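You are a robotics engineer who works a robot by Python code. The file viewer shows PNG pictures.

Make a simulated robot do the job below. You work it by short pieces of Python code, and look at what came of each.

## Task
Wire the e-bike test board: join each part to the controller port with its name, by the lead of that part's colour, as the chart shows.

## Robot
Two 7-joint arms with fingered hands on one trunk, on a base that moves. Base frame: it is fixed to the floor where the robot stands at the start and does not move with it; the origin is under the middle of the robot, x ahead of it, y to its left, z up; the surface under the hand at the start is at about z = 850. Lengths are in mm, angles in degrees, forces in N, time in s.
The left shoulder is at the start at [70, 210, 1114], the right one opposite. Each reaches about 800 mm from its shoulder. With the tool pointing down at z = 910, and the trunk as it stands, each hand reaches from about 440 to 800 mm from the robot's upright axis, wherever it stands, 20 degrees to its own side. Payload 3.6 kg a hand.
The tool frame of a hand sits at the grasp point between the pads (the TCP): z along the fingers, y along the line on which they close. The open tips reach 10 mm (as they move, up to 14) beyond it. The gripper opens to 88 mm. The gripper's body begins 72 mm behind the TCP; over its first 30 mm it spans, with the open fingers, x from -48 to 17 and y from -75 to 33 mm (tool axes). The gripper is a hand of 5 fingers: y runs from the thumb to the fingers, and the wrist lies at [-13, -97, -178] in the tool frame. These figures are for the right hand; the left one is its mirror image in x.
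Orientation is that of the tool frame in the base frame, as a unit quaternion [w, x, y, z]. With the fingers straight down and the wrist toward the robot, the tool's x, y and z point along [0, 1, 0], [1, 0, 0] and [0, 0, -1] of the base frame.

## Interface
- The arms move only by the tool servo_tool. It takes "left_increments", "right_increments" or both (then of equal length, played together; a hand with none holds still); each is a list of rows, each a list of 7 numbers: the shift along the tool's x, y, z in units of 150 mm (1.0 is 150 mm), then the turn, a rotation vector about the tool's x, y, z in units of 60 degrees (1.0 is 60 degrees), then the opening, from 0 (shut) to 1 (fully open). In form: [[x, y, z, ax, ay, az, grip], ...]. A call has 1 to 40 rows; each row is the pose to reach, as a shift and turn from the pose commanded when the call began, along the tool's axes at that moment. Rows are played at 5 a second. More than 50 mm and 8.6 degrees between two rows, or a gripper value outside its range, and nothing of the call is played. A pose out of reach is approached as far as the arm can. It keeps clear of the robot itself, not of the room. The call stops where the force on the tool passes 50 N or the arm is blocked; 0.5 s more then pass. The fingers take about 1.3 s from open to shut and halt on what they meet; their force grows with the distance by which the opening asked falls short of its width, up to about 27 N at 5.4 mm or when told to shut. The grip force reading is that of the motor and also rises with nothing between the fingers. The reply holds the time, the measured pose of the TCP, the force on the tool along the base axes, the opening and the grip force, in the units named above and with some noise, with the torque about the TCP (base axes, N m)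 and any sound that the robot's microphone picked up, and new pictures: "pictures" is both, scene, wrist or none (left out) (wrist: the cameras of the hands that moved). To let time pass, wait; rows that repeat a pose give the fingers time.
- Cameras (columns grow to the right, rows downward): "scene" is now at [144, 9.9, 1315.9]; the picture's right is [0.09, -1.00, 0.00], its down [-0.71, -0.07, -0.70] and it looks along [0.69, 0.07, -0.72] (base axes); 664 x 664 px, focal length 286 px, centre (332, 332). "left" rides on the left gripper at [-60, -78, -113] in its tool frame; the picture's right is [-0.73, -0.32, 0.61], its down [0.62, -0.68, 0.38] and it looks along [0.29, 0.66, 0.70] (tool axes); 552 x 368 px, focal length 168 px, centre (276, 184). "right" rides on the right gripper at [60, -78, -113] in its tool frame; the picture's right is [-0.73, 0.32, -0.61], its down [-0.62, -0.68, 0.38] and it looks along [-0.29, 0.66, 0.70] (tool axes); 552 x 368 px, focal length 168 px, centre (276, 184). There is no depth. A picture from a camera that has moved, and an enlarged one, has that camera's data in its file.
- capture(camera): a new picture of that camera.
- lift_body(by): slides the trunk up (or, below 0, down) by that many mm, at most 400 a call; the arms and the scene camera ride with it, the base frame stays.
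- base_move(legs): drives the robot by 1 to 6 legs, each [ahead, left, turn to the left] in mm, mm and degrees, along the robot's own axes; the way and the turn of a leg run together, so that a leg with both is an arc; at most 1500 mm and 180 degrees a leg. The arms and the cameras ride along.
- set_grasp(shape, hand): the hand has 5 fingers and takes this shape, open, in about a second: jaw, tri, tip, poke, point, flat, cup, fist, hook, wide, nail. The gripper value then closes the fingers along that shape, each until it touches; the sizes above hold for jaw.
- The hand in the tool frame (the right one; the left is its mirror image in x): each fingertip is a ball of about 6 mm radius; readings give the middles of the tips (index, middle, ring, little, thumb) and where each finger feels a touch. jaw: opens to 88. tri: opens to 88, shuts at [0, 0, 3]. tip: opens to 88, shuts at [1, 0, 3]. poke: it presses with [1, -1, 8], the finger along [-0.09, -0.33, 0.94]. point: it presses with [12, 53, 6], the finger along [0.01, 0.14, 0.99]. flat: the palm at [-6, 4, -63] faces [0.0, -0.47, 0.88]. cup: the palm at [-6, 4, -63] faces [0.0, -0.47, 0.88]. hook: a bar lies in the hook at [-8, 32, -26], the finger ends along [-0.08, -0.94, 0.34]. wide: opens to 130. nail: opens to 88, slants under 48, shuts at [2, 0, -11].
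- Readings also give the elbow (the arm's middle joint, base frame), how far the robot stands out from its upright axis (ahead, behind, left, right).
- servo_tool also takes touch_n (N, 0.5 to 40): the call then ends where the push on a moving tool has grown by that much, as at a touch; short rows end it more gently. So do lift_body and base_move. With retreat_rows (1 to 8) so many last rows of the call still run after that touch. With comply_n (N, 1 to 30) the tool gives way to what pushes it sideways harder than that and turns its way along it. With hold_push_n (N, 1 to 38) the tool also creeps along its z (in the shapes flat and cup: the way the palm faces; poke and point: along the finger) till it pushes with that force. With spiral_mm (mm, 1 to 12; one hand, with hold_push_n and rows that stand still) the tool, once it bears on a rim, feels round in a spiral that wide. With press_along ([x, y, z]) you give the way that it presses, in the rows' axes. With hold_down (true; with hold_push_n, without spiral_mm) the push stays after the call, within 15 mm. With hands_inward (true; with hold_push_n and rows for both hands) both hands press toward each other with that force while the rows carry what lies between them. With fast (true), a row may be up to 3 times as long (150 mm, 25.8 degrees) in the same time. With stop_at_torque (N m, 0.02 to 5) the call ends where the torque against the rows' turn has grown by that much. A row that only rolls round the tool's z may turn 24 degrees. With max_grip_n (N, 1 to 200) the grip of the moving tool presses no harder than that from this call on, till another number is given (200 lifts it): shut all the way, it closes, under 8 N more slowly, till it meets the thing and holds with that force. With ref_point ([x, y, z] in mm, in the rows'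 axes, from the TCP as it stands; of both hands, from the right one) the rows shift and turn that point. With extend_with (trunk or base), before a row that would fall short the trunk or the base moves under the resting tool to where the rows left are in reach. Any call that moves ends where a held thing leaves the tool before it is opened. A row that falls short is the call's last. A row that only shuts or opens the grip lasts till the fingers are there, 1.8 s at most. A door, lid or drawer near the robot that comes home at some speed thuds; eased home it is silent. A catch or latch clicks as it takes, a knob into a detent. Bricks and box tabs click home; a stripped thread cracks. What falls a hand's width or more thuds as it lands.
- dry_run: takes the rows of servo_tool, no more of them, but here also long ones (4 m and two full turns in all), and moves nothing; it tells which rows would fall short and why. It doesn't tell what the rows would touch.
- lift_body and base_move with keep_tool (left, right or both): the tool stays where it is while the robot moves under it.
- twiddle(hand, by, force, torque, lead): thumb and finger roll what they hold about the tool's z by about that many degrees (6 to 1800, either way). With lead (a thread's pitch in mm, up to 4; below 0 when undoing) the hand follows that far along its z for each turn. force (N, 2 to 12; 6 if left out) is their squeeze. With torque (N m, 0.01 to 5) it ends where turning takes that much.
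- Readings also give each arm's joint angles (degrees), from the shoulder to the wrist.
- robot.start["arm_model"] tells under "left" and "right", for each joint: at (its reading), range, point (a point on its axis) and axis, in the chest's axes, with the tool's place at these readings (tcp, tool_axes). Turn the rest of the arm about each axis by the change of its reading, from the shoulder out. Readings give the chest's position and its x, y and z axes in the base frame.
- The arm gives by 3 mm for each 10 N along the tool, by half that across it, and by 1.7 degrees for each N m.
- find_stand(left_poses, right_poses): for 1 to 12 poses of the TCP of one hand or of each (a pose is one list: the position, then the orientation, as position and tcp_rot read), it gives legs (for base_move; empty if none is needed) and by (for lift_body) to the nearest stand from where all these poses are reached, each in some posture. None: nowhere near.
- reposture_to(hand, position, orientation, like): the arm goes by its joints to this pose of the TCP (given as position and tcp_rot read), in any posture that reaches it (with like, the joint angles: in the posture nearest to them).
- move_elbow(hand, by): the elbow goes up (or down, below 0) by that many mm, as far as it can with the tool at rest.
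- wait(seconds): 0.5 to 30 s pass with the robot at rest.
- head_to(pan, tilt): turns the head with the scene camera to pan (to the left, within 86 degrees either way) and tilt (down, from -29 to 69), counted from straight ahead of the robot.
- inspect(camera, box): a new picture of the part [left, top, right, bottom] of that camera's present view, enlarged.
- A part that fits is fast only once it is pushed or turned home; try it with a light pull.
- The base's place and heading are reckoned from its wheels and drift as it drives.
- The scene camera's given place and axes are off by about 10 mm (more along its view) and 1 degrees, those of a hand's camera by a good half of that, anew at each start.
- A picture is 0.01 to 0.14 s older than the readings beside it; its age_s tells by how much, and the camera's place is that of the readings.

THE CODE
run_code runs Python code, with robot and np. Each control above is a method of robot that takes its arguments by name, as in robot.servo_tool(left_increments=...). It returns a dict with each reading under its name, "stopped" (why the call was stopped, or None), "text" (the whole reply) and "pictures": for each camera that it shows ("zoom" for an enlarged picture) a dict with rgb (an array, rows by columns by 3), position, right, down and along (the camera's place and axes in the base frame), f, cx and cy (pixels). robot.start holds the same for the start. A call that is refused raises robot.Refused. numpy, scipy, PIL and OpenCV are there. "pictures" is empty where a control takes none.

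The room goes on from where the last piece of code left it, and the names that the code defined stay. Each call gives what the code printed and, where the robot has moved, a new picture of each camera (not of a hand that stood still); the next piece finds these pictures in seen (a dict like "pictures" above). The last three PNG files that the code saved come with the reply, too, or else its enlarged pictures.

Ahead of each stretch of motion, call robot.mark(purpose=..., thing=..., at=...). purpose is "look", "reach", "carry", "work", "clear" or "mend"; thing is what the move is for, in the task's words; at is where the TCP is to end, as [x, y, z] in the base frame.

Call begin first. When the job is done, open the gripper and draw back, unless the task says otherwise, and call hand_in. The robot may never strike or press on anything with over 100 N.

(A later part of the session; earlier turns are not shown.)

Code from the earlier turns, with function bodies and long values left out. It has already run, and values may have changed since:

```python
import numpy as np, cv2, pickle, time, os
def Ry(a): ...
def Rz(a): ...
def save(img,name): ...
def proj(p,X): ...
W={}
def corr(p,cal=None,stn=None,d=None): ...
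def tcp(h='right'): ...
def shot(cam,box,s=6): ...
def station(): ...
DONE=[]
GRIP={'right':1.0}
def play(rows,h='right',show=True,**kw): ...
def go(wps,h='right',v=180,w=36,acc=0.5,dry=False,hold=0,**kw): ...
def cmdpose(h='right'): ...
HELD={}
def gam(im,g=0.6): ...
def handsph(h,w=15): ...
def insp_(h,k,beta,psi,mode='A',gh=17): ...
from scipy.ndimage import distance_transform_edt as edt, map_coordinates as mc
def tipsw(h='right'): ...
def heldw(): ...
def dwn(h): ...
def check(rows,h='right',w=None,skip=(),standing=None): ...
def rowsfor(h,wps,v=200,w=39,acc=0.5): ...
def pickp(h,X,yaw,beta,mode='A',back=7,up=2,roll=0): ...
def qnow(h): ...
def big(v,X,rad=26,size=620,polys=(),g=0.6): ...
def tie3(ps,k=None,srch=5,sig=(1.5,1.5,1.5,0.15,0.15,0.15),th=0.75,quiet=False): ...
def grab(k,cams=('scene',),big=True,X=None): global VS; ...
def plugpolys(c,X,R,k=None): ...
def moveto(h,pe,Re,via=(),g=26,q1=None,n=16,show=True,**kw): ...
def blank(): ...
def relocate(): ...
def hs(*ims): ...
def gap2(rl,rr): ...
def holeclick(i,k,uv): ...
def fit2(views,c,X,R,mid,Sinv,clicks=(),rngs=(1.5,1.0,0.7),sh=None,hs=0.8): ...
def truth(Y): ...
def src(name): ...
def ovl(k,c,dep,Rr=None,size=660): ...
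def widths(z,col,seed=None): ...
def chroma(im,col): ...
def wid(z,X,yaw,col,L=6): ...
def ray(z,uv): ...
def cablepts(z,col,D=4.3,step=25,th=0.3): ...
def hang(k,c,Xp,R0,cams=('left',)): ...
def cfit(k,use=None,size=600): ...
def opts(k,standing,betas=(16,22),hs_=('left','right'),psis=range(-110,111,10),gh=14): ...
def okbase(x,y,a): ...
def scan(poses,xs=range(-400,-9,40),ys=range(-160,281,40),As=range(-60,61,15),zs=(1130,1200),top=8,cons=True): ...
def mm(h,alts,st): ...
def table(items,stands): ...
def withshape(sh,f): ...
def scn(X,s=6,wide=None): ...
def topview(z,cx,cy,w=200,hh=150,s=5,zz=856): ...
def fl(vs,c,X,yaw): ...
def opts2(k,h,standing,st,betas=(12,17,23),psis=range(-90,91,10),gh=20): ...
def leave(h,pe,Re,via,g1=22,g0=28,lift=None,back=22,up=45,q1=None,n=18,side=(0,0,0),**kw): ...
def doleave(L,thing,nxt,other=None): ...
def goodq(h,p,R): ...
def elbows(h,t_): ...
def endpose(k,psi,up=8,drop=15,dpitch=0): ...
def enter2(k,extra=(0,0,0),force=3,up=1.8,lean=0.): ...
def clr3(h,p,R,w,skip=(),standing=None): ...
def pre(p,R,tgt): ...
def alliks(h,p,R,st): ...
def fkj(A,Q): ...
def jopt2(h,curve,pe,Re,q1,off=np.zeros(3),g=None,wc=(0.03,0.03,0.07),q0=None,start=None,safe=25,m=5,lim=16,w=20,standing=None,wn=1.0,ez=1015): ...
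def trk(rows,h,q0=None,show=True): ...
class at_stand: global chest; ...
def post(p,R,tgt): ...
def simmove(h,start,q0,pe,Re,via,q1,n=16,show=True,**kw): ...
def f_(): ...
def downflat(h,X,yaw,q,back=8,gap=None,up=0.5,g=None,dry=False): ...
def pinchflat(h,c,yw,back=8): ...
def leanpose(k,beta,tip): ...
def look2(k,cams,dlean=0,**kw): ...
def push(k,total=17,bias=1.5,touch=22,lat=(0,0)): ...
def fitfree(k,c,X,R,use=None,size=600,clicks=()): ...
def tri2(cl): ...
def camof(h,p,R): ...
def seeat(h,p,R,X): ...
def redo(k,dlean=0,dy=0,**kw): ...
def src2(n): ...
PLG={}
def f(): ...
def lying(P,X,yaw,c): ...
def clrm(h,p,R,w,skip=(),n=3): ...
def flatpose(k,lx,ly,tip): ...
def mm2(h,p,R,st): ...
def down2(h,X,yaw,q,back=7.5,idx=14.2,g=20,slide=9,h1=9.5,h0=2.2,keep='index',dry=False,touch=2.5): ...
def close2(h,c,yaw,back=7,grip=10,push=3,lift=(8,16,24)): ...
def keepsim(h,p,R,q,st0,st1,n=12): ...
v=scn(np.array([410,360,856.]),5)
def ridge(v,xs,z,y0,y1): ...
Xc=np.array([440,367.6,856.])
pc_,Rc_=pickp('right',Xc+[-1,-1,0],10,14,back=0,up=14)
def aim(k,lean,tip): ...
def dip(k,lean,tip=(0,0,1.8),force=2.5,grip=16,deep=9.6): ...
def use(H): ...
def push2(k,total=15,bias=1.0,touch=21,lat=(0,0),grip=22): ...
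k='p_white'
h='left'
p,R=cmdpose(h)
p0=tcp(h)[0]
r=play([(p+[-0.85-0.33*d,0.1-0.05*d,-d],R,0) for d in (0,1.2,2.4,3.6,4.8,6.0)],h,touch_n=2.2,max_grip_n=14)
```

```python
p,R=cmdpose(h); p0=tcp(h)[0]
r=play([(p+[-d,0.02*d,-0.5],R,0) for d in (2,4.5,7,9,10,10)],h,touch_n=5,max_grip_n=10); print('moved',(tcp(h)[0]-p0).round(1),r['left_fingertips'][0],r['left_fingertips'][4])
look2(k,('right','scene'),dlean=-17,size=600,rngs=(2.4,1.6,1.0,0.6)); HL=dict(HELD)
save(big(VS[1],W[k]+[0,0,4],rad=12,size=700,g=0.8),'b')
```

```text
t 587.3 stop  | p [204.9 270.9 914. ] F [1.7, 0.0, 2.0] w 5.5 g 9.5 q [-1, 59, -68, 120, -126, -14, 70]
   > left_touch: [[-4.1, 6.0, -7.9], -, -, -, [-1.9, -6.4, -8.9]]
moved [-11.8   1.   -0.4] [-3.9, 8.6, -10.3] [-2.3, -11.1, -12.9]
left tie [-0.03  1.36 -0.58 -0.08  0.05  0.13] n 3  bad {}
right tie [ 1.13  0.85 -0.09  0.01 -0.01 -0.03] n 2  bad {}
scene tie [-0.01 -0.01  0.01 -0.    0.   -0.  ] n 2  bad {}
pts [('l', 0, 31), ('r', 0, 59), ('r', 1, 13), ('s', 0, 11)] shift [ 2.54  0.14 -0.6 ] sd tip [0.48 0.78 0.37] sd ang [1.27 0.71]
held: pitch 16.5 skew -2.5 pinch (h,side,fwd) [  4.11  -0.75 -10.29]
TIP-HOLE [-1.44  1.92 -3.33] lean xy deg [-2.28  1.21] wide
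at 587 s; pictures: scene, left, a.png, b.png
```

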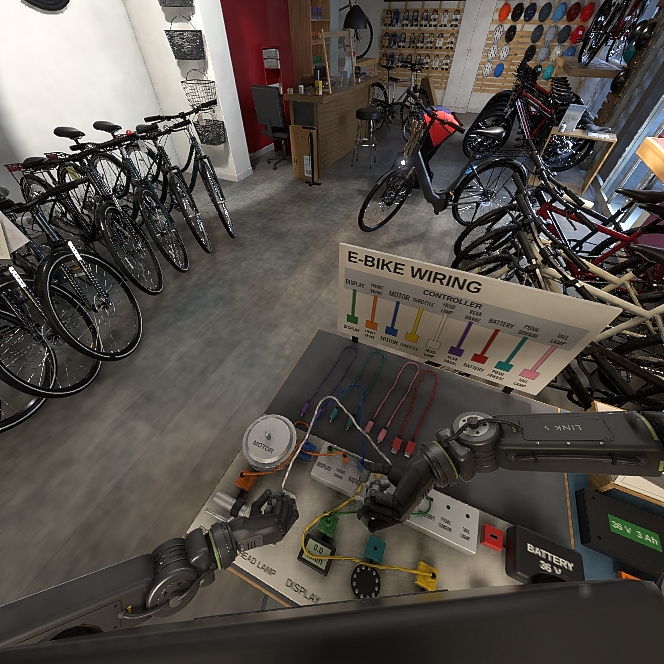

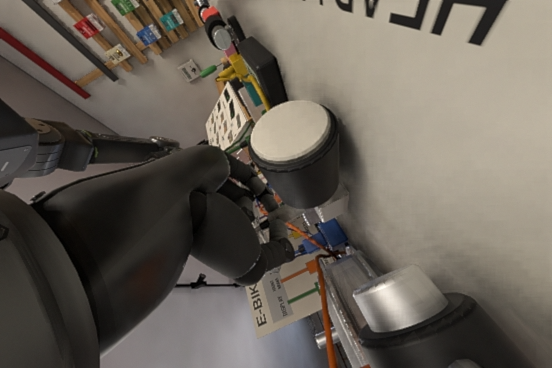

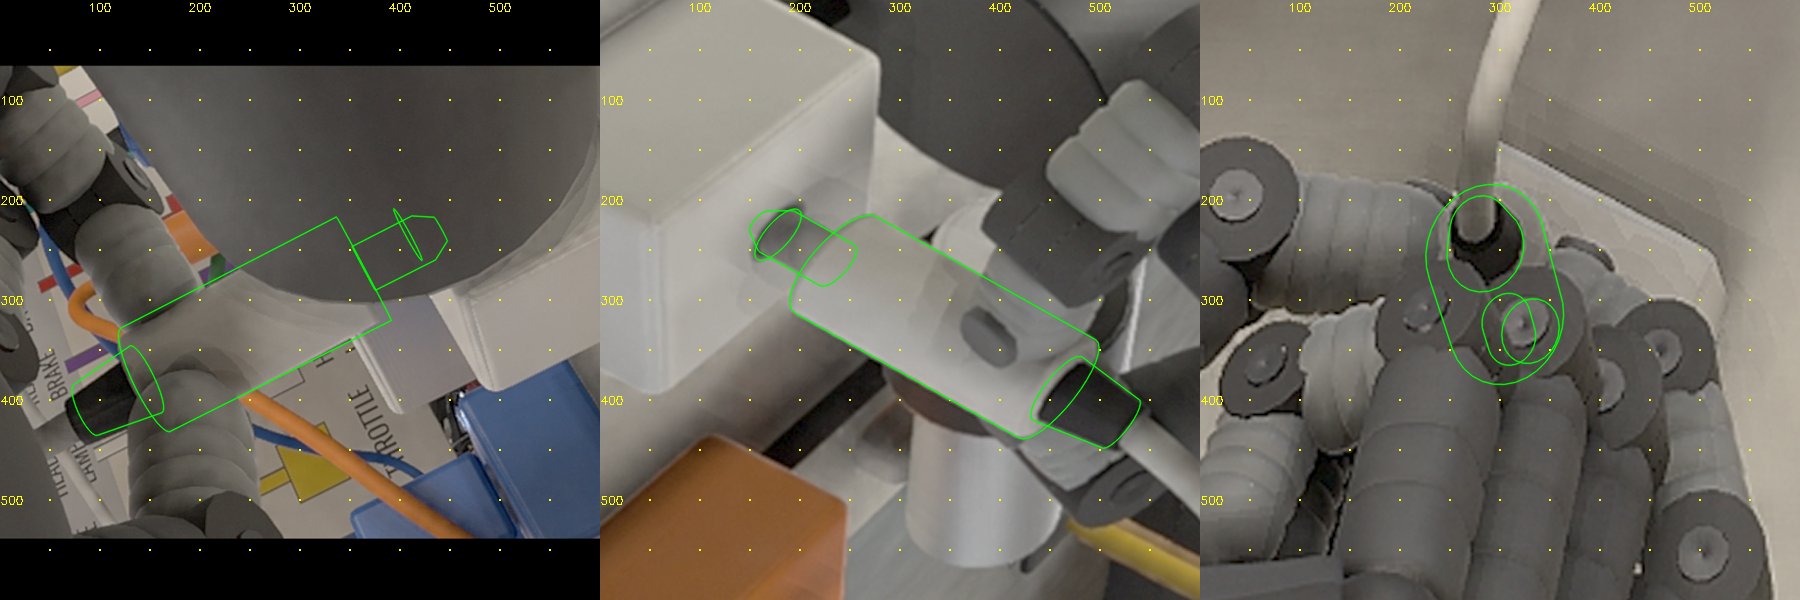

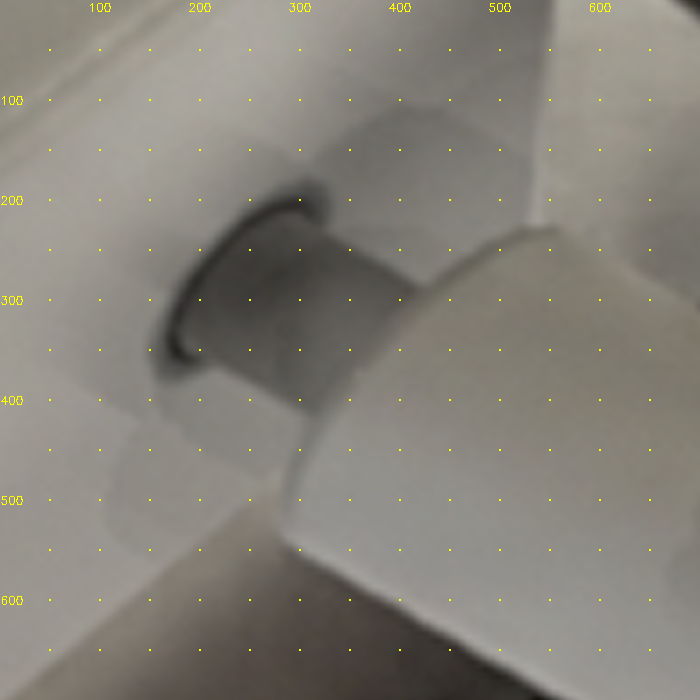

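```python
p,R=cmdpose(h); print(clr3(h,p-[0,0,11],R,13,skip=(k,)))
ok=push2(k,total=16,bias=0.5,lat=(0.3,0)); print(ok)
grab(k,('right','scene')); ovl(k,'white',9.6,size=560)
```

```text
[(4.3, 'lamp', 19), (7.1, 'board', 69), (14.7, 'b_white', 13)]
t 589.2 stop  | p [205.8 270.  902.1] F [0.3, -1.7, 19.7] w 4.7 g 21.9 q [1, 58, -71, 117, -128, -16, 72]
   > left_touch: [[-1.9, 4.7, -7.2], -, -, -, [0.8, -7.4, -8.8]]
   > heard: snap
went 11.9 [-3.1, 8.7, -8.9] [1.5, -9.2, -11.4]
True
left tie [ 0.41  0.66 -1.23 -0.04  0.15  0.06] n 3  bad {}
right tie [ 1.96  1.01  0.2   0.02 -0.04 -0.02] n 2  bad {}
scene tie [-0.01 -0.03  0.06 -0.01 -0.    0.01] n 2  bad {}
at 589 s; pictures: scene, left, a.png
```

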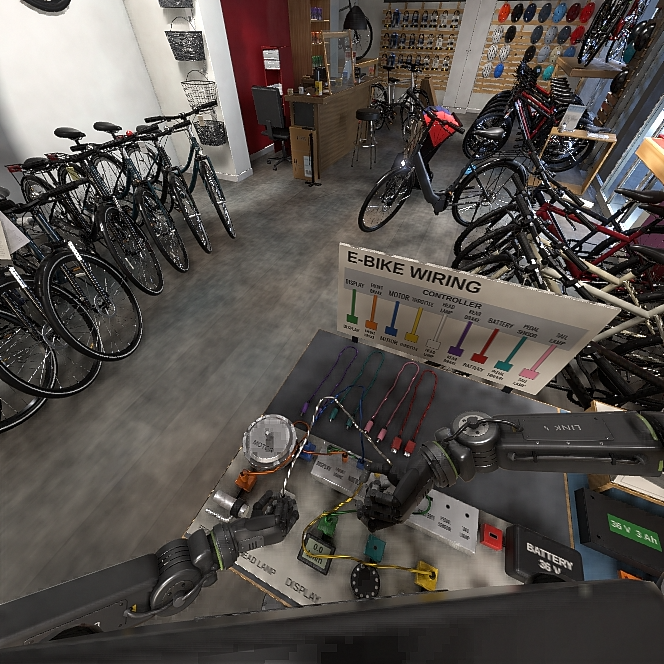

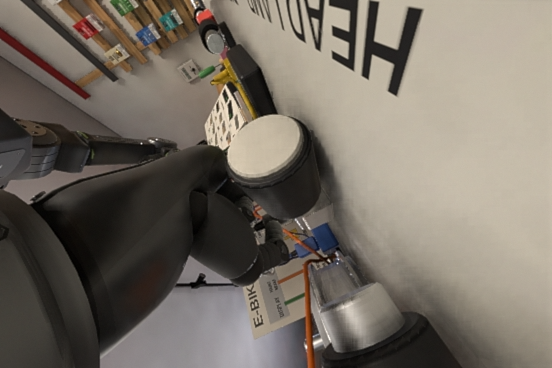

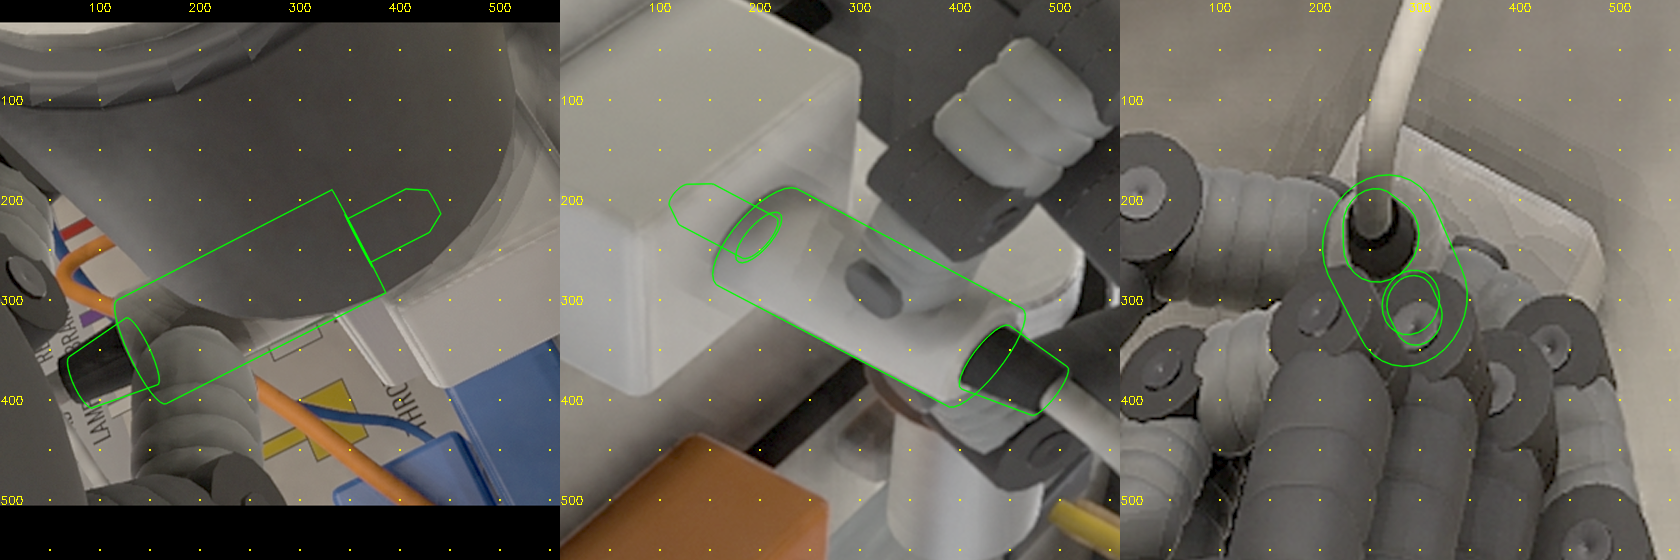

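```python
DONE.append('p_white'); PLG.pop(('white',1),None)
X0,y0=PLG['purple',0]; X1,y1=PLG['purple',1]
items=[('L0','left',[pickp('left',X0,y0,24)]),('Rcab','right',[pickp('right',np.array([452,295,853.]),0,14,back=0)]),('Rend','right',[pickp('right',np.array([495,312,856.]),0,14,back=0)]),('R1','right',[pickp('right',np.array([448,306,856.]),10,23)]),('R1now','right',[pickp('right',X1,y1,23)])]
table(items,[(-12,72,a,z) for a in (-5,5,12,20,28) for z in (1150,1230,1310)])
it2=[('LcP%d'%ps,'left',[insp_('left','c_purple',21,ps,gh=20)]) for ps in (28,40)]+[('RpP%d'%ps,'right',[insp_('right','p_purple',21,ps,gh=20)]) for ps in (-10,20,50)]+[('RcP','right',[insp_('right','c_purple',21,ps,gh=20) for ps in (72,85)])]+[('LpP%d'%ps,'left',[insp_('left','p_purple',22,ps,gh=20)]) for ps in (-68,-15,5)]
table(it2,[(x,y,a,1310) for (x,y,a) in ((-12,72,10),(-12,72,-15),(-12,0,0),(-12,-60,0),(-12,-120,0),(-70,-60,0),(-70,-120,0),(-70,-120,15),(-70,-120,-20),(-130,-120,0),(-130,-60,0),(-130,-180,15),(-70,-200,15),(-70,-200,-20),(-12,-200,30))]); blank()
```

```text
L0     Rcab     Rend       R1    R1now
     (-12, 72, -5, 1150)        9       -1       -1       -1        2
     (-12, 72, -5, 1230)       16       -1       -1       -1       -1
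     (-12, 72, -5, 1310)       16       -1       -1       -1       -1
      (-12, 72, 5, 1150)       11       17       -1       -1       20
      (-12, 72, 5, 1230)       13       10       -1       -1       15
      (-12, 72, 5, 1310)       10       -1       -1       -1       -1
     (-12, 72, 12, 1150)        8       29       19       14       30
     (-12, 72, 12, 1230)        8       24       -1       -1       27
     (-12, 72, 12, 1310)        3       10       -1       -1       17
     (-12, 72, 20, 1150)        2       34       31       26       36
     (-12, 72, 20, 1230)        0       38       29       24       39
     (-12, 72, 20, 1310)       -1       30       -1       -1       32
     (-12, 72, 28, 1150)       -1       40       30       30       42
     (-12, 72, 28, 1230)       -1       44       34       31       46
     (-12, 72, 28, 1310)       -1       42       28       19       43
                            LcP28    LcP40   RpP-10    RpP20    RpP50      RcP   LpP-68   LpP-15     LpP5
     (-12, 72, 10, 1310)       25       19        8       18       18       40       16       14        5
    (-12, 72, -15, 1310)       28       22       25       35       23       30       35       22       11
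       (-12, 0, 0, 1310)       27       30       21       26       34       44       36       28       19
     (-12, -60, 0, 1310)       22       25       20       22       28       46       40       36       30
    (-12, -120, 0, 1310)       20       21       21       20       25       38       34       28       34
     (-70, -60, 0, 1310)       26       29       20       24       34       38       45       37       26
    (-70, -120, 0, 1310)       24       25       21       23       31       33       41       30       34
   (-70, -120, 15, 1310)       31       32       20       21       27       48       41       35       33
  (-70, -120, -20, 1310)       19       19       25       29       41        4       30       25       29
   (-130, -120, 0, 1310)       31       32       24       27       39       25       47       34       32
    (-130, -60, 0, 1310)       33       31       23       29       41       29       42       40       24
  (-130, -180, 15, 1310)       39       39       23       23       31       38       37       36       36
   (-70, -200, 15, 1310)       31       30       24       21       25       39       42       28       29
  (-70, -200, -20, 1310)       17       19       31       31       41       -1       28       20       22
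   (-12, -200, 30, 1310)       31       30       21       21       20       52       35       28       29
at 589 s; pictures: a.png
```

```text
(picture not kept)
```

```python
tgt3=(-12,72,11,-150)
pl,Rl=pickp('left',X0+[0,4.5,0],y0,22,up=17)
Rl0=Ry(-14)@Rl; plp,Rlp=pre(pl+[0,8,75],Rl0,tgt3); print(plp,alliks('left',plp,Rlp,station())[:4])
prw,Rrw=pickp('right',np.array([455,150,990.]),0,14); prp,Rrp=pre(prw,Rrw,tgt3); print(prp,alliks('right',prp,Rrp,station())[:4])
print(alliks('left',pl-[0,0,15],Rl,(-12,72,11,1163))[:6]); blank()
```

```text
[ 313.73  459.02 1086.49] [(17, [109, 44, -130, 88, -33, 64, 97], 1376), (17, [109, 44, -130, 88, 147, -64, -83], 1376), (15, [105, 46, -123, 88, 143, -66, -80], 1361), (15, [105, 46, -123, 88, -37, 66, 100], 1361)]
[ 418.04  289.67 1130.31] [(31, [101, 31, -108, 90, 130, -50, -31], 1356), (29, [108, 28, -118, 90, -38, 45, 142], 1388), (28, [104, 30, -113, 90, 136, -48, -35], 1372), (28, [97, 32, -102, 90, 125, -53, -29], 1340)]
[(10, [95, 31, -134, 69, -23, 71, 91], 1169), (9, [93, 33, -129, 69, 152, -72, -86], 1159), (9, [93, 33, -129, 69, -28, 72, 94], 1159), (8, [90, 35, -123, 69, 147, -73, -83], 1149), (8, [90, 35, -123, 69, -33, 73, 97], 1149), (8, [98, 29, -139, 69, -18, 70, 89], 1178)]
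at 589 s; pictures: a.png
```

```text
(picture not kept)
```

```python
vsn=scn(np.array([330,200,950.]),3); zr=shot('right',[0,100,300,368],3); tie3([zr],None,sig=(1.5,1.5,1.5,.15,.15,.15)); zr=corr(zr)
def grid(im,step=50):
    t=gam(im).copy()
    for x in range(step,t.shape[1],step):
        for y in range(step,t.shape[0],step): t[y-1:y+1,x-1:x+1]=(255,255,0)
    for x in range(100,t.shape[1],100): cv2.putText(t,str(x),(x-12,11),0,0.38,(255,255,0),1)
    for y in range(100,t.shape[0],100): cv2.putText(t,str(y),(0,y+4),0,0.38,(255,255,0),1)
    return t
save(hs(grid(vsn['rgb']),grid(zr['rgb'])),'a')
```

```text
scene tie [ 0.89  0.03 -0.08 -0.01  0.07  0.  ] n 11  bad {}
right tie [ 1.92  1.08  0.11  0.02 -0.02 -0.03] n 1  bad {}
at 589 s; pictures: a.png
```

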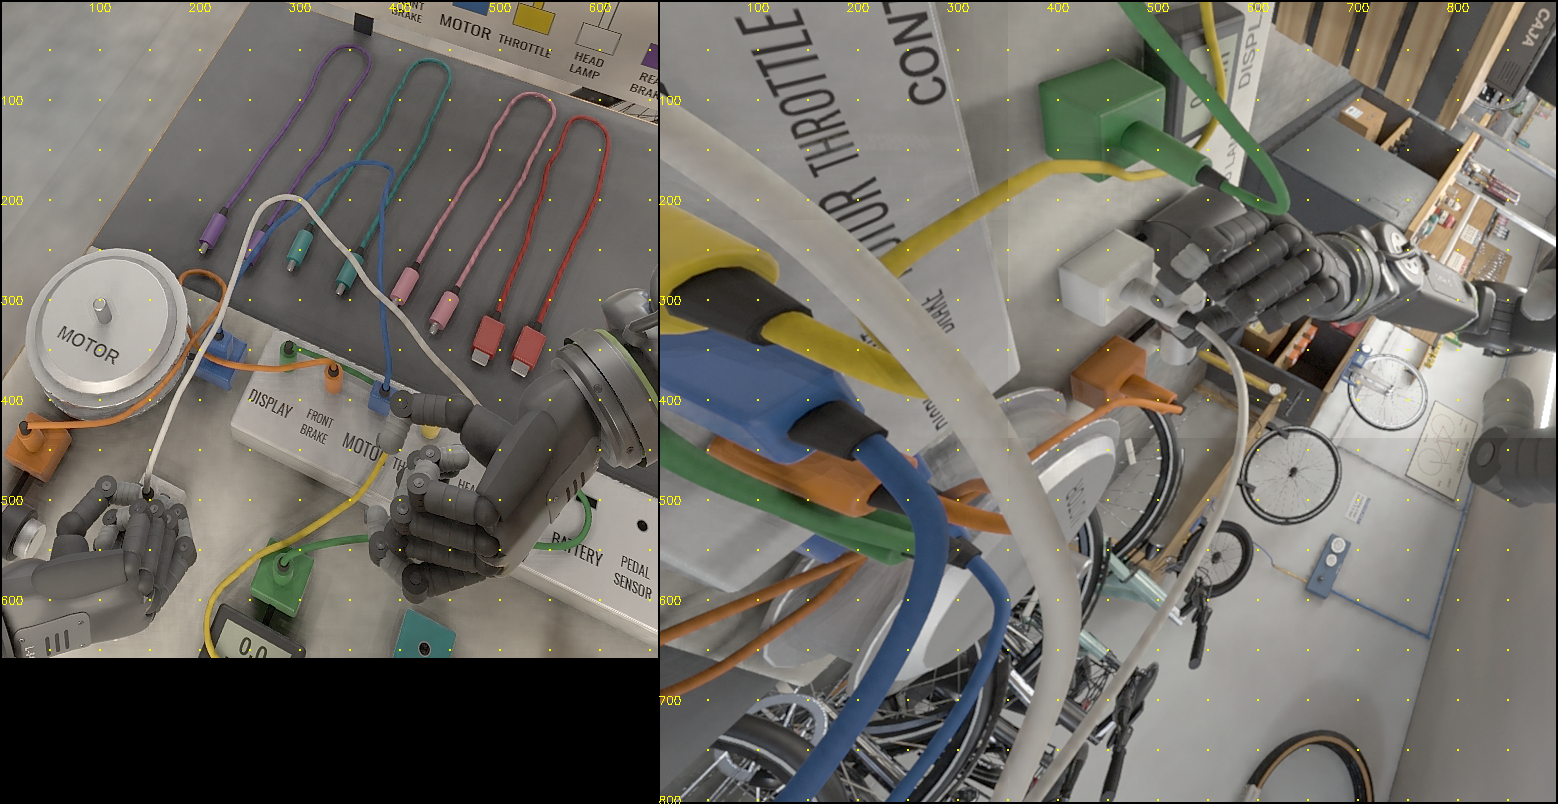

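```python
open('lib30.py','w').write('''
def dense(P,step=3):
    P=np.array(P,float); s=np.r_[0,np.cumsum(np.linalg.norm(np.diff(P,axis=0),axis=1))]; t=np.arange(0,s[-1],step); return np.stack([np.interp(t,s,P[:,i]) for i in range(P.shape[1])],1)
def match(v1,P1,v2,P2,tol=0.8):
    D2=np.array([ray(v2,u) for u in dense(P2,2)]); out=[]
    for u in P1:
        d=ray(v1,u); w=v2['position']-v1['position']; n=np.cross(d,D2); nn=np.linalg.norm(n,axis=1); dist=np.abs(n@w)/nn; t=np.einsum('ij,ij->i',np.cross(w,D2),n)/nn**2
        c=[i for i in range(len(dist)) if dist[i]<tol and dist[i]<=dist[max(0,i-1):i+2].min()]; out.append([(v1['position']+d*t[i]).round(0).astype(int).tolist() for i in c])
    return out
CAB={}
def cabclr(h,rows,names=None,w=None):
    o=[]
    for nm,P in CAB.items():
        if names and nm not in names: continue
        D=dense(P,4); best=None
        for i,(p,R,g) in enumerate(rows):
            S=handsph(h,w or max(13,g*88)); Q=p+S[:,:3]@R.T; d=np.linalg.norm(Q[:,None]-D[None],axis=2)-S[:,3:]-2.1; j=np.unravel_index(d.argmin(),d.shape)
            if best is None or d[j]<best[0]: best=(round(float(d[j]),1),nm,'row',i,'sph',int(j[0]),D[j[1]].round(0).tolist())
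        o.append(best)
    print('cables',sorted(o))
'''); exec(open('lib30.py').read())
P1=[(150,465),(168,415),(196,355),(226,295),(245,235),(262,203),(288,196),(315,220),(345,252),(378,292),(410,322),(445,362),(475,398)]
P2=[(540,325),(570,355),(586,405),(578,470),(550,540),(505,620),(455,695),(410,760),(378,802),(345,802),(375,740),(402,660),(398,580),(365,500),(315,420),(260,335),(190,255),(100,185),(0,128)]
for u,m_ in zip(P1,match(vsn,P1,zr,P2,1.5)): print(u,m_)
blank()
```

```text
(150, 465) [[208, 272, 944], [235, 309, 790]]
(168, 415) [[233, 270, 967], [259, 299, 853]]
(196, 355) [[269, 268, 981], [288, 284, 917]]
(226, 295) [[310, 268, 985], [319, 274, 962]]
(245, 235) []
(262, 203) []
(288, 196) []
(315, 220) []
(345, 252) []
(378, 292) []
(410, 322) [[340, 150, 992], [342, 151, 987]]
(445, 362) [[324, 122, 994], [328, 122, 982]]
(475, 398) [[311, 99, 992], [321, 98, 967]]
at 589 s; pictures: a.png
```

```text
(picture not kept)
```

```python
def at_z(v,u,z): d=ray(v,u); return v['position']+d*(z-v['position'][2])/d[2]
mid_=[at_z(vsn,u,z) for u,z in (((245,235),982),((262,203),976),((288,196),974),((315,220),978),((345,252),982),((378,292),986))]
CAB['white']=[[198,272,920],[208,272,944],[233,270,967],[269,268,981],[310,268,985]]+[m_.round(0).tolist() for m_ in mid_]+[[341,151,987],[328,122,982],[321,98,967],[315,81,935]]; print(CAB['white'])
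CAB['blue']=[[316,154,935],[322,156,952],[335,160,957],[365,175,958],[395,186,953],[425,195,940],[455,202,925],[485,205,909],[502,220,895],[499,238,890],[485,246,899],[470,250,908],[440,257,925],[410,260,940],[380,268,949],[350,273,951],[322,277,945],[305,285,920]]
def ridgec(v,col,xs,z,y0,y1):
    out=[]; S_=chroma(v['rgb'],col)
    for x in xs:
        ys=np.arange(y0,y1,0.25); P=np.c_[np.full(len(ys),x),ys,np.full(len(ys),z)]; u=proj(v,P); g=mc(S_,[u[:,1],u[:,0]],order=1); m=g>g.max()*0.5; i=g.argmax(); a=b=i
        while a>0 and m[a-1]: a-=1
        while b<len(m)-1 and m[b+1]: b+=1
        out.append((ys[a]+ys[b])/2)
    return np.array(out)
v=scn(np.array([440,295,856.]),6); print(ridgec(v,'purple',[435,445,455,465,480,500],853,283,310).round(1)); print(fl([v],'purple',X1,y1),fl([v],'purple',X0,y0))
Xc=np.array([454,294,853.5]); pc_,Rc_=pickp('right',Xc,0,14,back=0,up=16); print(alliks('right',pc_,Rc_,station())[:5],qnow('right'))
tgt4=(-12,72,-12,0); plp,Rlp=pre(pl+[0,10,150],Ry(-15)@Rl,tgt4); print(plp,alliks('left',plp,Rlp,station())[:5],qnow('left'))
save(topview(v,450,290,w=140,hh=140),'a')
```

```text
[[198, 272, 920], [208, 272, 944], [233, 270, 967], [269, 268, 981], [310, 268, 985], [356.0, 276.0, 982.0], [386.0, 278.0, 976.0], [400.0, 263.0, 974.0], [388.0, 237.0, 978.0], [372.0, 208.0, 982.0], [353.0, 176.0, 986.0], [341, 151, 987], [328, 122, 982], [321, 98, 967], [315, 81, 935]]
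scene tie [ 0.01 -0.03  0.   -0.01 -0.   -0.  ] n 1  bad {}
Traceback (most recent call last):
  File "code383", line 13, in <module>
    v=scn(np.array([440,295,856.]),6); print(ridgec(v,'purple',[435,445,455,465,480,500],853,283,310).round(1)); print(fl([v],'purple',X1,y1),fl([v],'purple',X0,y0))
                                             ~~~~~~^^^^^^^^^^^^^^^^^^^^^^^^^^^^^^^^^^^^^^^^^^^^^^^^^^
  File "code383", line 6, in ridgec
    out=[]; S_=chroma(v['rgb'],col)
               ~~~~~~^^^^^^^^^^^^^^
  File "code203", line 3, in chroma
    return {'yellow':(im[...,0]+im[...,1])/2-im[...,2],'green':im[...,1]-(im[...,0]+im[...,2])/2,'blue':im[...,2]-(im[...,0]+im[...,1])/2}[col]
           ~~~~~~~~~~~~~~~~~~~~~~~~~~~~~~~~~~~~~~~~~~~~~~~~~~~~~~~~~~~~~~~~~~~~~~~~~~~~~~~~~~~~~~~~~~~~~~~~~~~~~~~~~~~~~~~~~~~~~~~~~~~~~~~^^^^^
KeyError: 'purple'
at 589 s; pictures: 5269_zoom.png, 5271_zoom.png, 5272_zoom.png
```

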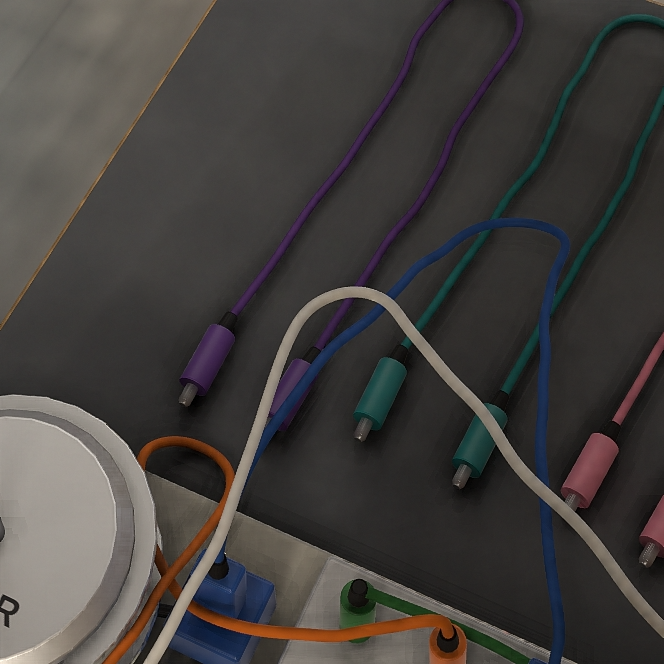

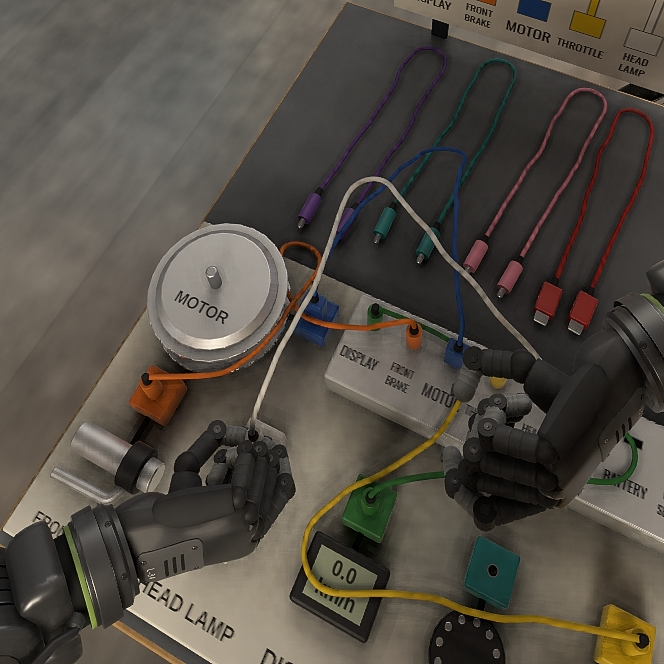

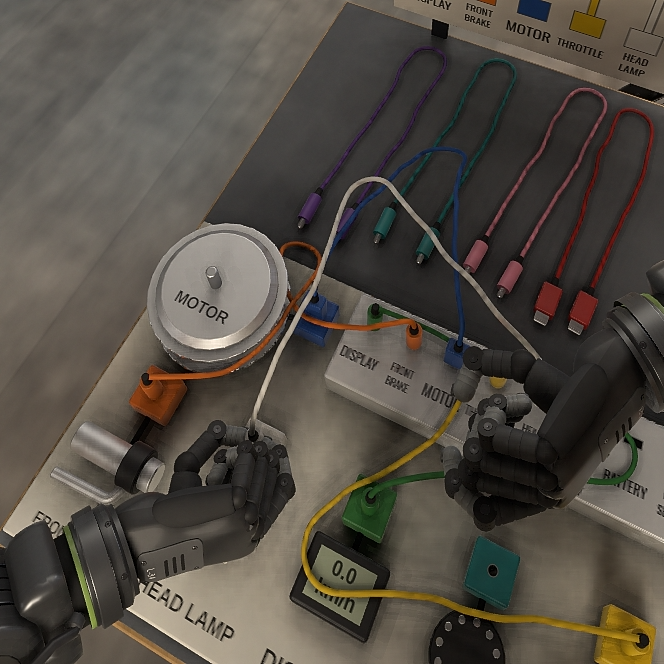

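```python
def chroma(im,col):
    im=im.astype(float); r,g,b=im[...,0],im[...,1],im[...,2]
    return {'yellow':(r+g)/2-b,'green':g-(r+b)/2,'blue':b-(r+g)/2,'purple':np.minimum(r,b)-g,'teal':np.minimum(g,b)-r,'red':r-np.maximum(g,b),'pink':r-g}[col]
print(ridgec(v,'purple',[435,445,455,465,480,500],853,283,310).round(1)); print(fl([v],'purple',X0,y0))
Xc=np.array([454,294,853.5]); pc_,Rc_=pickp('right',Xc,0,14,back=0,up=16); print(alliks('right',pc_,Rc_,station())[:5],qnow('right'))
tgt4=(-12,72,-12,0); plp,Rlp=pre(pl+[0,10,150],Ry(-15)@Rl,tgt4); print(plp,alliks('left',plp,Rlp,station())[:5],qnow('left'))
save(topview(v,450,290,w=140,hh=140),'a')
```

```text
[295.8 294.9 293.8 299.8 291.  288.6]
(array([405.49, 336.67, 855.95]), np.float64(0.30954709913016154))
[(45, [62, 22, -99, 62, 113, -34, -38], 1172), (45, [59, 22, -93, 62, 107, -36, -36], 1163), (43, [65, 22, -104, 62, 119, -31, -40], 1182), (42, [57, 23, -88, 62, 102, -39, -35], 1153), (40, [54, 22, -83, 62, 97, -41, -34], 1144)] [  63.6   66.8 -110.9  129.2  -24.    36.1  -18.4]
[ 135.19  555.93 1011.49] [(25, [-41, 115, 0, 103, -24, 46, 80], 1391), (25, [-41, 111, 3, 103, -31, 48, 85], 1378), (25, [-41, 118, -3, 103, -18, 45, 75], 1403), (24, [-42, 122, -6, 103, -11, 44, 69], 1415), (23, [-43, 107, 7, 103, -36, 50, 89], 1364)] [   1.2   57.7  -71.1  117.3 -127.7  -15.9   72.3]
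at 589 s; pictures: a.png
```

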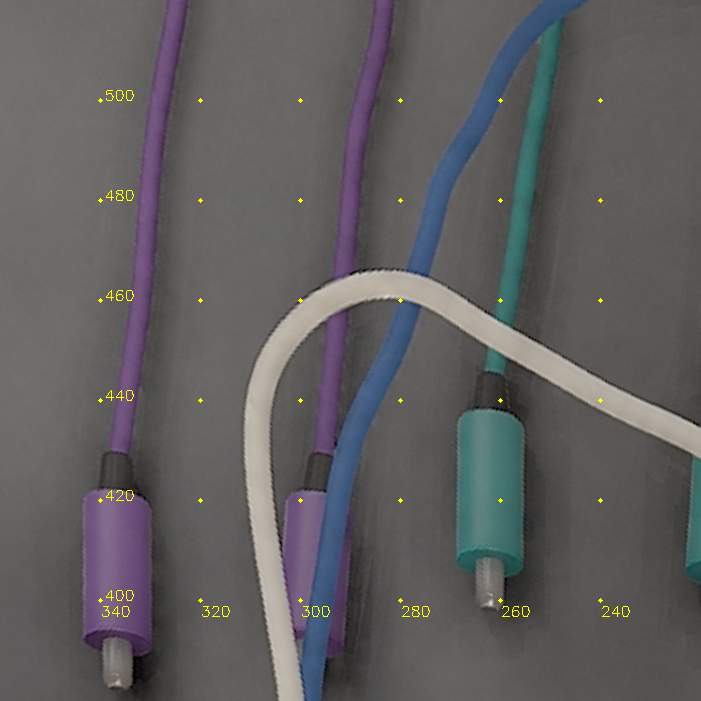

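```python
PLG['purple',0]=fl([v],'purple',[405.5,336.7,856],0); X0,y0=PLG['purple',0]
Xc=np.array([456,293.7,853.5]); pc_,Rc_=pickp('right',Xc,-3,14,back=0,up=16)
plw=np.array([400,430,1010.]); Rlw=Ry(-32)@Rl; print(seeat('left',plw,Rlw,Xc))
L=leave('left',plw,Rlw,via=[[200,330,1010],[300,410,1030]],g1=26,g0=24,q1=[59,47,-75,91,-74,60,87],n=16); t_=trk(L['rows'],'left'); cabclr('left',L['rows'])
keepsim('left',plw,Rlw,t_[-1][0],station(),(-12,72,-12,1313))
wr=moveto('right',pc_,Rc_,via=[[330,210,1070],[440,295,1030],pc_+[2,9,70]],g=list(np.linspace(24,16,18)),q1=[57,23,-88,62,102,-39,-35],n=18); rr=rowsfor('right',wr,v=190); trk(rr,'right'); check(rr,'right'); cabclr('right',rr); gap2(L['rows'],rr); blank()
```

```text
(array([ 324.,  508., 1113.]), array([290., 191.]))
   [208. 306. 976.] z [ 1.   0.1 -0.3] [6, 69, -69, 128, -128, -17, 83]
   [255. 346. 997.] z [ 0.9  0.1 -0.4] [22, 71, -71, 129, -125, -4, 98]
   [ 294.  377. 1012.] z [ 0.8  0.1 -0.6] [38, 68, -70, 127, -112, 20, 104]
   [ 328.  401. 1017.] z [ 0.5  0.1 -0.8] [52, 58, -70, 115, -93, 45, 100]
   [ 385.  426. 1013.] z [ 0.3  0.  -1. ] [63, 41, -71, 85, -77, 69, 90]
rows 15 clear [(6.1, 'lamp', 23, 0), (34.4, 'p_white', 0, 3), (49.1, 'p_orange', 17, 4)] | dry: every row is in reach 
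track: max err 0.0 min margin 4 end q [ 65.  34. -72.  73. -75.  77.  87.] max step 14.0
[27, 24, 19, 16, 16, 15, 15, 16, 18, 23, 30, 20, 11, 5, 4]
rows 15 err 0.0 margins [27, 24, 19, 16, 16, 15, 15, 16, 18, 23, 30, 20, 11, 5, 4] end [65, 34, -72, 73, -75, 77, 87] min elbow z 1129 max step 13
cables [(12.0, 'white', 'row', 0, 'sph', 30, [198.0, 272.0, 920.0]), (91.2, 'blue', 'row', 6, 'sph', 4, [322.0, 277.0, 945.0])]
keep left [(0, 5), (0, 7), (0, 10), (0, 12), (0, 14), (0, 16), (0, 18), (0, 21), (0, 24), (0, 26), (0, 29), (0, 32)] [51, 102, -82, 106, -46, 49, 74]
   [ 305.  193. 1054.] z [ 0.2  0.9 -0.3] [47, 66, -92, 128, 10, 20, -27]
   [ 377.  247. 1043.] z [ 0.4  0.7 -0.6] [44, 56, -78, 124, 28, -7, -18]
   [433. 289. 989.] z [ 0.3  0.4 -0.9] [54, 42, -80, 107, 47, -27, -8]
   [454. 301. 903.] z [-0.   0.1 -1. ] [56, 29, -84, 80, 77, -35, -17]
rows 20 err 0.0 margins [16, 16, 16, 16, 16, 16, 17, 17, 19, 21, 24, 29, 34, 40, 47, 50, 48, 46, 44, 43] end [54, 23, -85, 64, 96, -38, -30] min elbow z 1146 max step 10
rows 20 clear [(13.5, 'table', 0, 19), (71.1, 'c_white', 69, 4), (96.2, 'c_yellow', 69, 9)] | dry: every row is in reach 
cables [(-2.9, 'blue', 'row', 17, 'sph', 20, [455.0, 253.0, 916.0]), (23.9, 'white', 'row', 18, 'sph', 69, [384.0, 229.0, 979.0])]
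hands gap 64
at 589 s; pictures: scene, a.png
```

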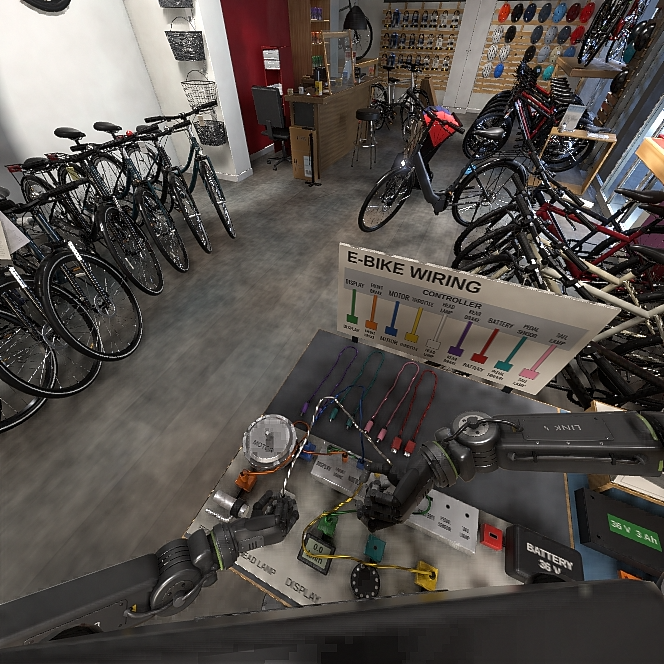

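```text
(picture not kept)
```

```python
plw=np.array([470,440,990.]); Rlw=Rz(12)@Ry(-36)@Rl; print(seeat('left',plw,Rlw,Xc),seeat('left',plw,Rlw,X1))
L=leave('left',plw,Rlw,via=[[200,330,1010],[330,420,1030]],g1=26,g0=24,q1=[69,21,-76,51,-72,68,90],n=16); t_=trk(L['rows'],'left'); cabclr('left',L['rows'])
keepsim('left',plw,Rlw,t_[-1][0],station(),(-12,72,-12,1313)); gap2(L['rows'],rr)
if min(x[2] for x in t_)>6:
    doleave(L,'white plug in the HEAD LAMP socket',('reach','purple lead (REAR BRAKE): its cable, to draw the plug clear of the teal one'),other=rr)
    h='right'; HELD['h']=h; vs=grab(None,('left','scene'),X=Xc+[0,0,4]); T_=np.array([truth(x)[0] for x in tipsw(h)]); print(T_)
    cb=np.array([[x,np.interp(x,[435,455,480],[295.8,293.8,291]),853.5] for x in range(436,480,5)])
    save(hs(*[big(v_,Xc+[0,0,5],rad=32,size=620,polys=[t+np.array([[x,y,z] for x in(-.3,.3) for y in(-.3,.3) for z in(-.3,.3)]) for t in list(T_)+list(cb)]) for v_ in vs]),'a')
```

```text
(array([ 373.,  500., 1087.]), array([319., 146.])) (array([ 373.,  500., 1087.]), array([342., 126.]))
   [219. 314. 979.] z [ 0.9  0.1 -0.3] [7, 69, -68, 128, -125, -15, 83]
   [ 269.  355. 1001.] z [ 0.9  0.1 -0.5] [23, 70, -68, 128, -120, 0, 97]
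   [ 320.  388. 1010.] z [ 0.7  0.1 -0.7] [38, 64, -67, 122, -106, 22, 102]
   [ 384.  416. 1008.] z [ 0.5  0.1 -0.8] [51, 50, -67, 102, -90, 43, 98]
   [452. 437. 995.] z [ 0.3  0.1 -0.9] [62, 31, -69, 69, -80, 63, 90]
rows 14 clear [(6.1, 'lamp', 23, 0), (28.3, 'p_white', 13, 2), (48.4, 'p_orange', 17, 4)] | dry: every row is in reach 
track: max err 0.0 min margin 11 end q [ 64.  23. -67.  56. -81.  70.  88.] max step 18.0
[27, 24, 19, 16, 15, 15, 16, 19, 26, 36, 28, 18, 12, 11]
rows 14 err 0.0 margins [27, 24, 19, 16, 15, 15, 16, 19, 26, 36, 28, 18, 12, 11] end [64, 23, -67, 56, -81, 70, 88] min elbow z 1129 max step 17
cables [(12.0, 'white', 'row', 0, 'sph', 30, [198.0, 272.0, 920.0]), (88.8, 'blue', 'row', 6, 'sph', 4, [322.0, 277.0, 945.0])]
keep left [(0, 11), (0, 13), (0, 15), (0, 17), (0, 19), (0, 21), (0, 23), (0, 26), (0, 29), (0, 33), (0, 37), (0, 41)] [37, 94, -68, 96, -46, 40, 80]
hands gap 67
t 591.2 stop  | p [205.4 273.2 903.5] F [-0.9, 0.6, -0.1] w 23.9 g 0.0 q [1, 58, -71, 118, -127, -15, 72]
t 596.7 stop  | p [469.  438.2 989.8] F [-0.1, 0.9, 0.1] w 25.7 g 0.0 q [62, 24, -62, 61, -86, 72, 91]
t 596.7 stop  | p [454.9 294.7 859. ] F [-0.6, 0.2, 0.0] w 15.8 g 0.0 q [52, 25, -79, 68, 90, -41, -27]
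right no features
left no features
scene tie [ 0.01 -0.03 -0.06 -0.01  0.01  0.01] n 2  bad {}
[[456.99 308.02 869.93]
 [456.23 279.22 870.76]]
at 597 s; pictures: scene, right, left, a.png
```

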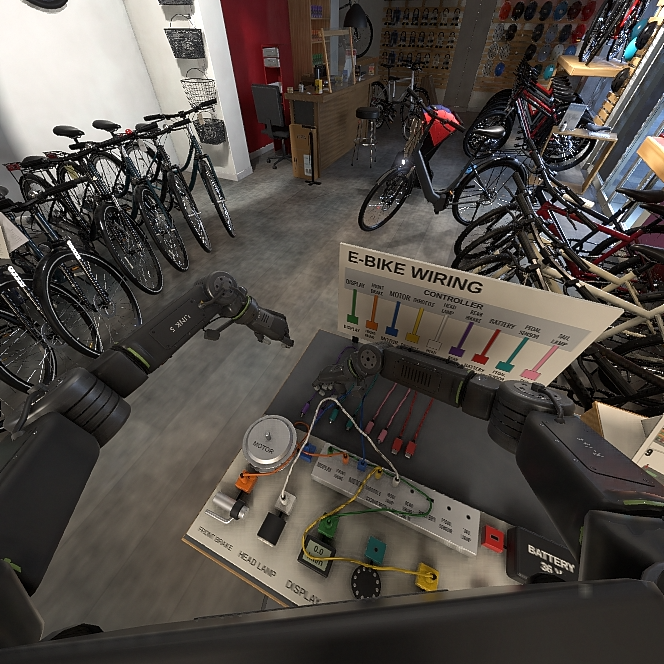

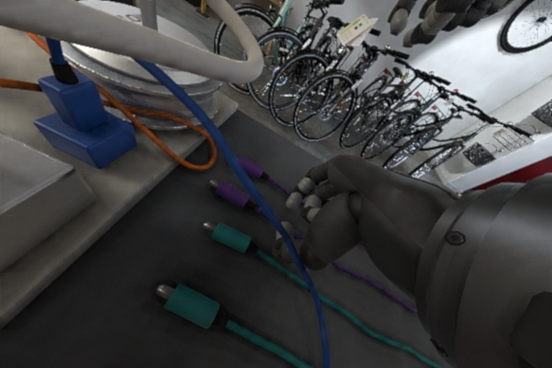

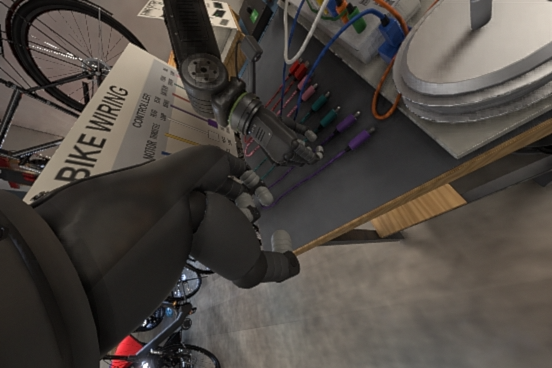

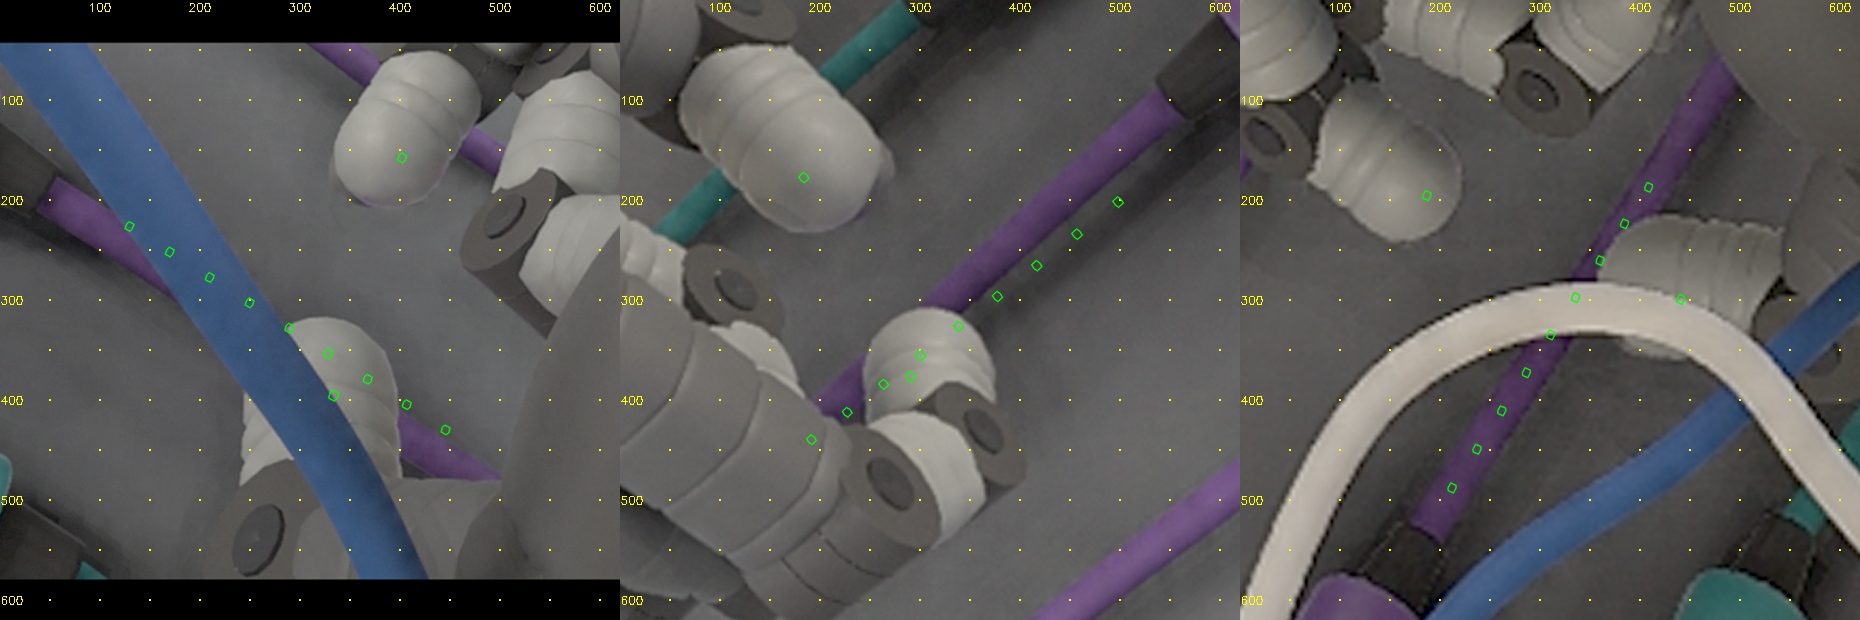

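```python
p,R=cmdpose(h)
robot.mark(purpose='work',thing='purple lead: draw its plug clear of the teal plug',at=[float(x) for x in p+[42,6,-10]])
r=play([(p+[0,-0.8,-d],R,GRIP[h]) for d in (4,8,11,13,15)],h,touch_n=2,max_grip_n=5)
p,R=tcp(h); r=play([(p,R,0)]*2,h,hold_push_n=2,press_along=dwn(h),max_grip_n=5); print(r['right_fingertips'])
p,R=tcp(h); r=go([(p+[3,0.5,3],R,0),(p+[43,6,3],R,0)],h,v=60,acc=0.3,max_grip_n=5); print(r['right_fingertips'])
vs=grab(None,('left','scene'),X=np.array([450,300,858.]))
save(hs(*[big(v_,np.array([455,300,858.]),rad=55,size=620) for v_ in vs]),'a')
```

```text
t 598.9 stop stopped in row 5 (right hand): the force on the tool changed by as much as  | p [454.9 294.6 845.2] F [0.2, -1.0, 1.4] w 17.4 g 0.2 q [50, 23, -78, 64, 91, -40, -30]
t 600.5 stop  | p [454.7 294.5 845.1] F [0.9, -0.2, 1.8] w 0.2 g 5.1 q [50, 23, -78, 64, 91, -40, -30]
   > right_touch: [-, -, -, -, [-1.1, -3.6, -5.2]]
[[4.1, 4.3, -9.6], [-6.8, -2.4, -42.7], [-21.6, -6.3, -50.6], [-30.3, -7.0, -54.3], [2.1, -9.1, -11.9]]
t 602.1 stop  | p [498.  301.3 848. ] F [-0.9, 0.0, -0.5] w 0.2 g 3.0 q [52, 18, -73, 50, 97, -46, -43]
[[3.4, 4.7, -9.2], [-6.6, -3.1, -44.3], [-21.2, -5.3, -50.9], [-30.9, -5.9, -55.3], [2.1, -9.1, -11.9]]
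right no features
left no features
scene tie [ 0.01 -0.03 -0.06 -0.01  0.01  0.02] n 2  bad {}
at 602 s; pictures: scene, right, a.png
```

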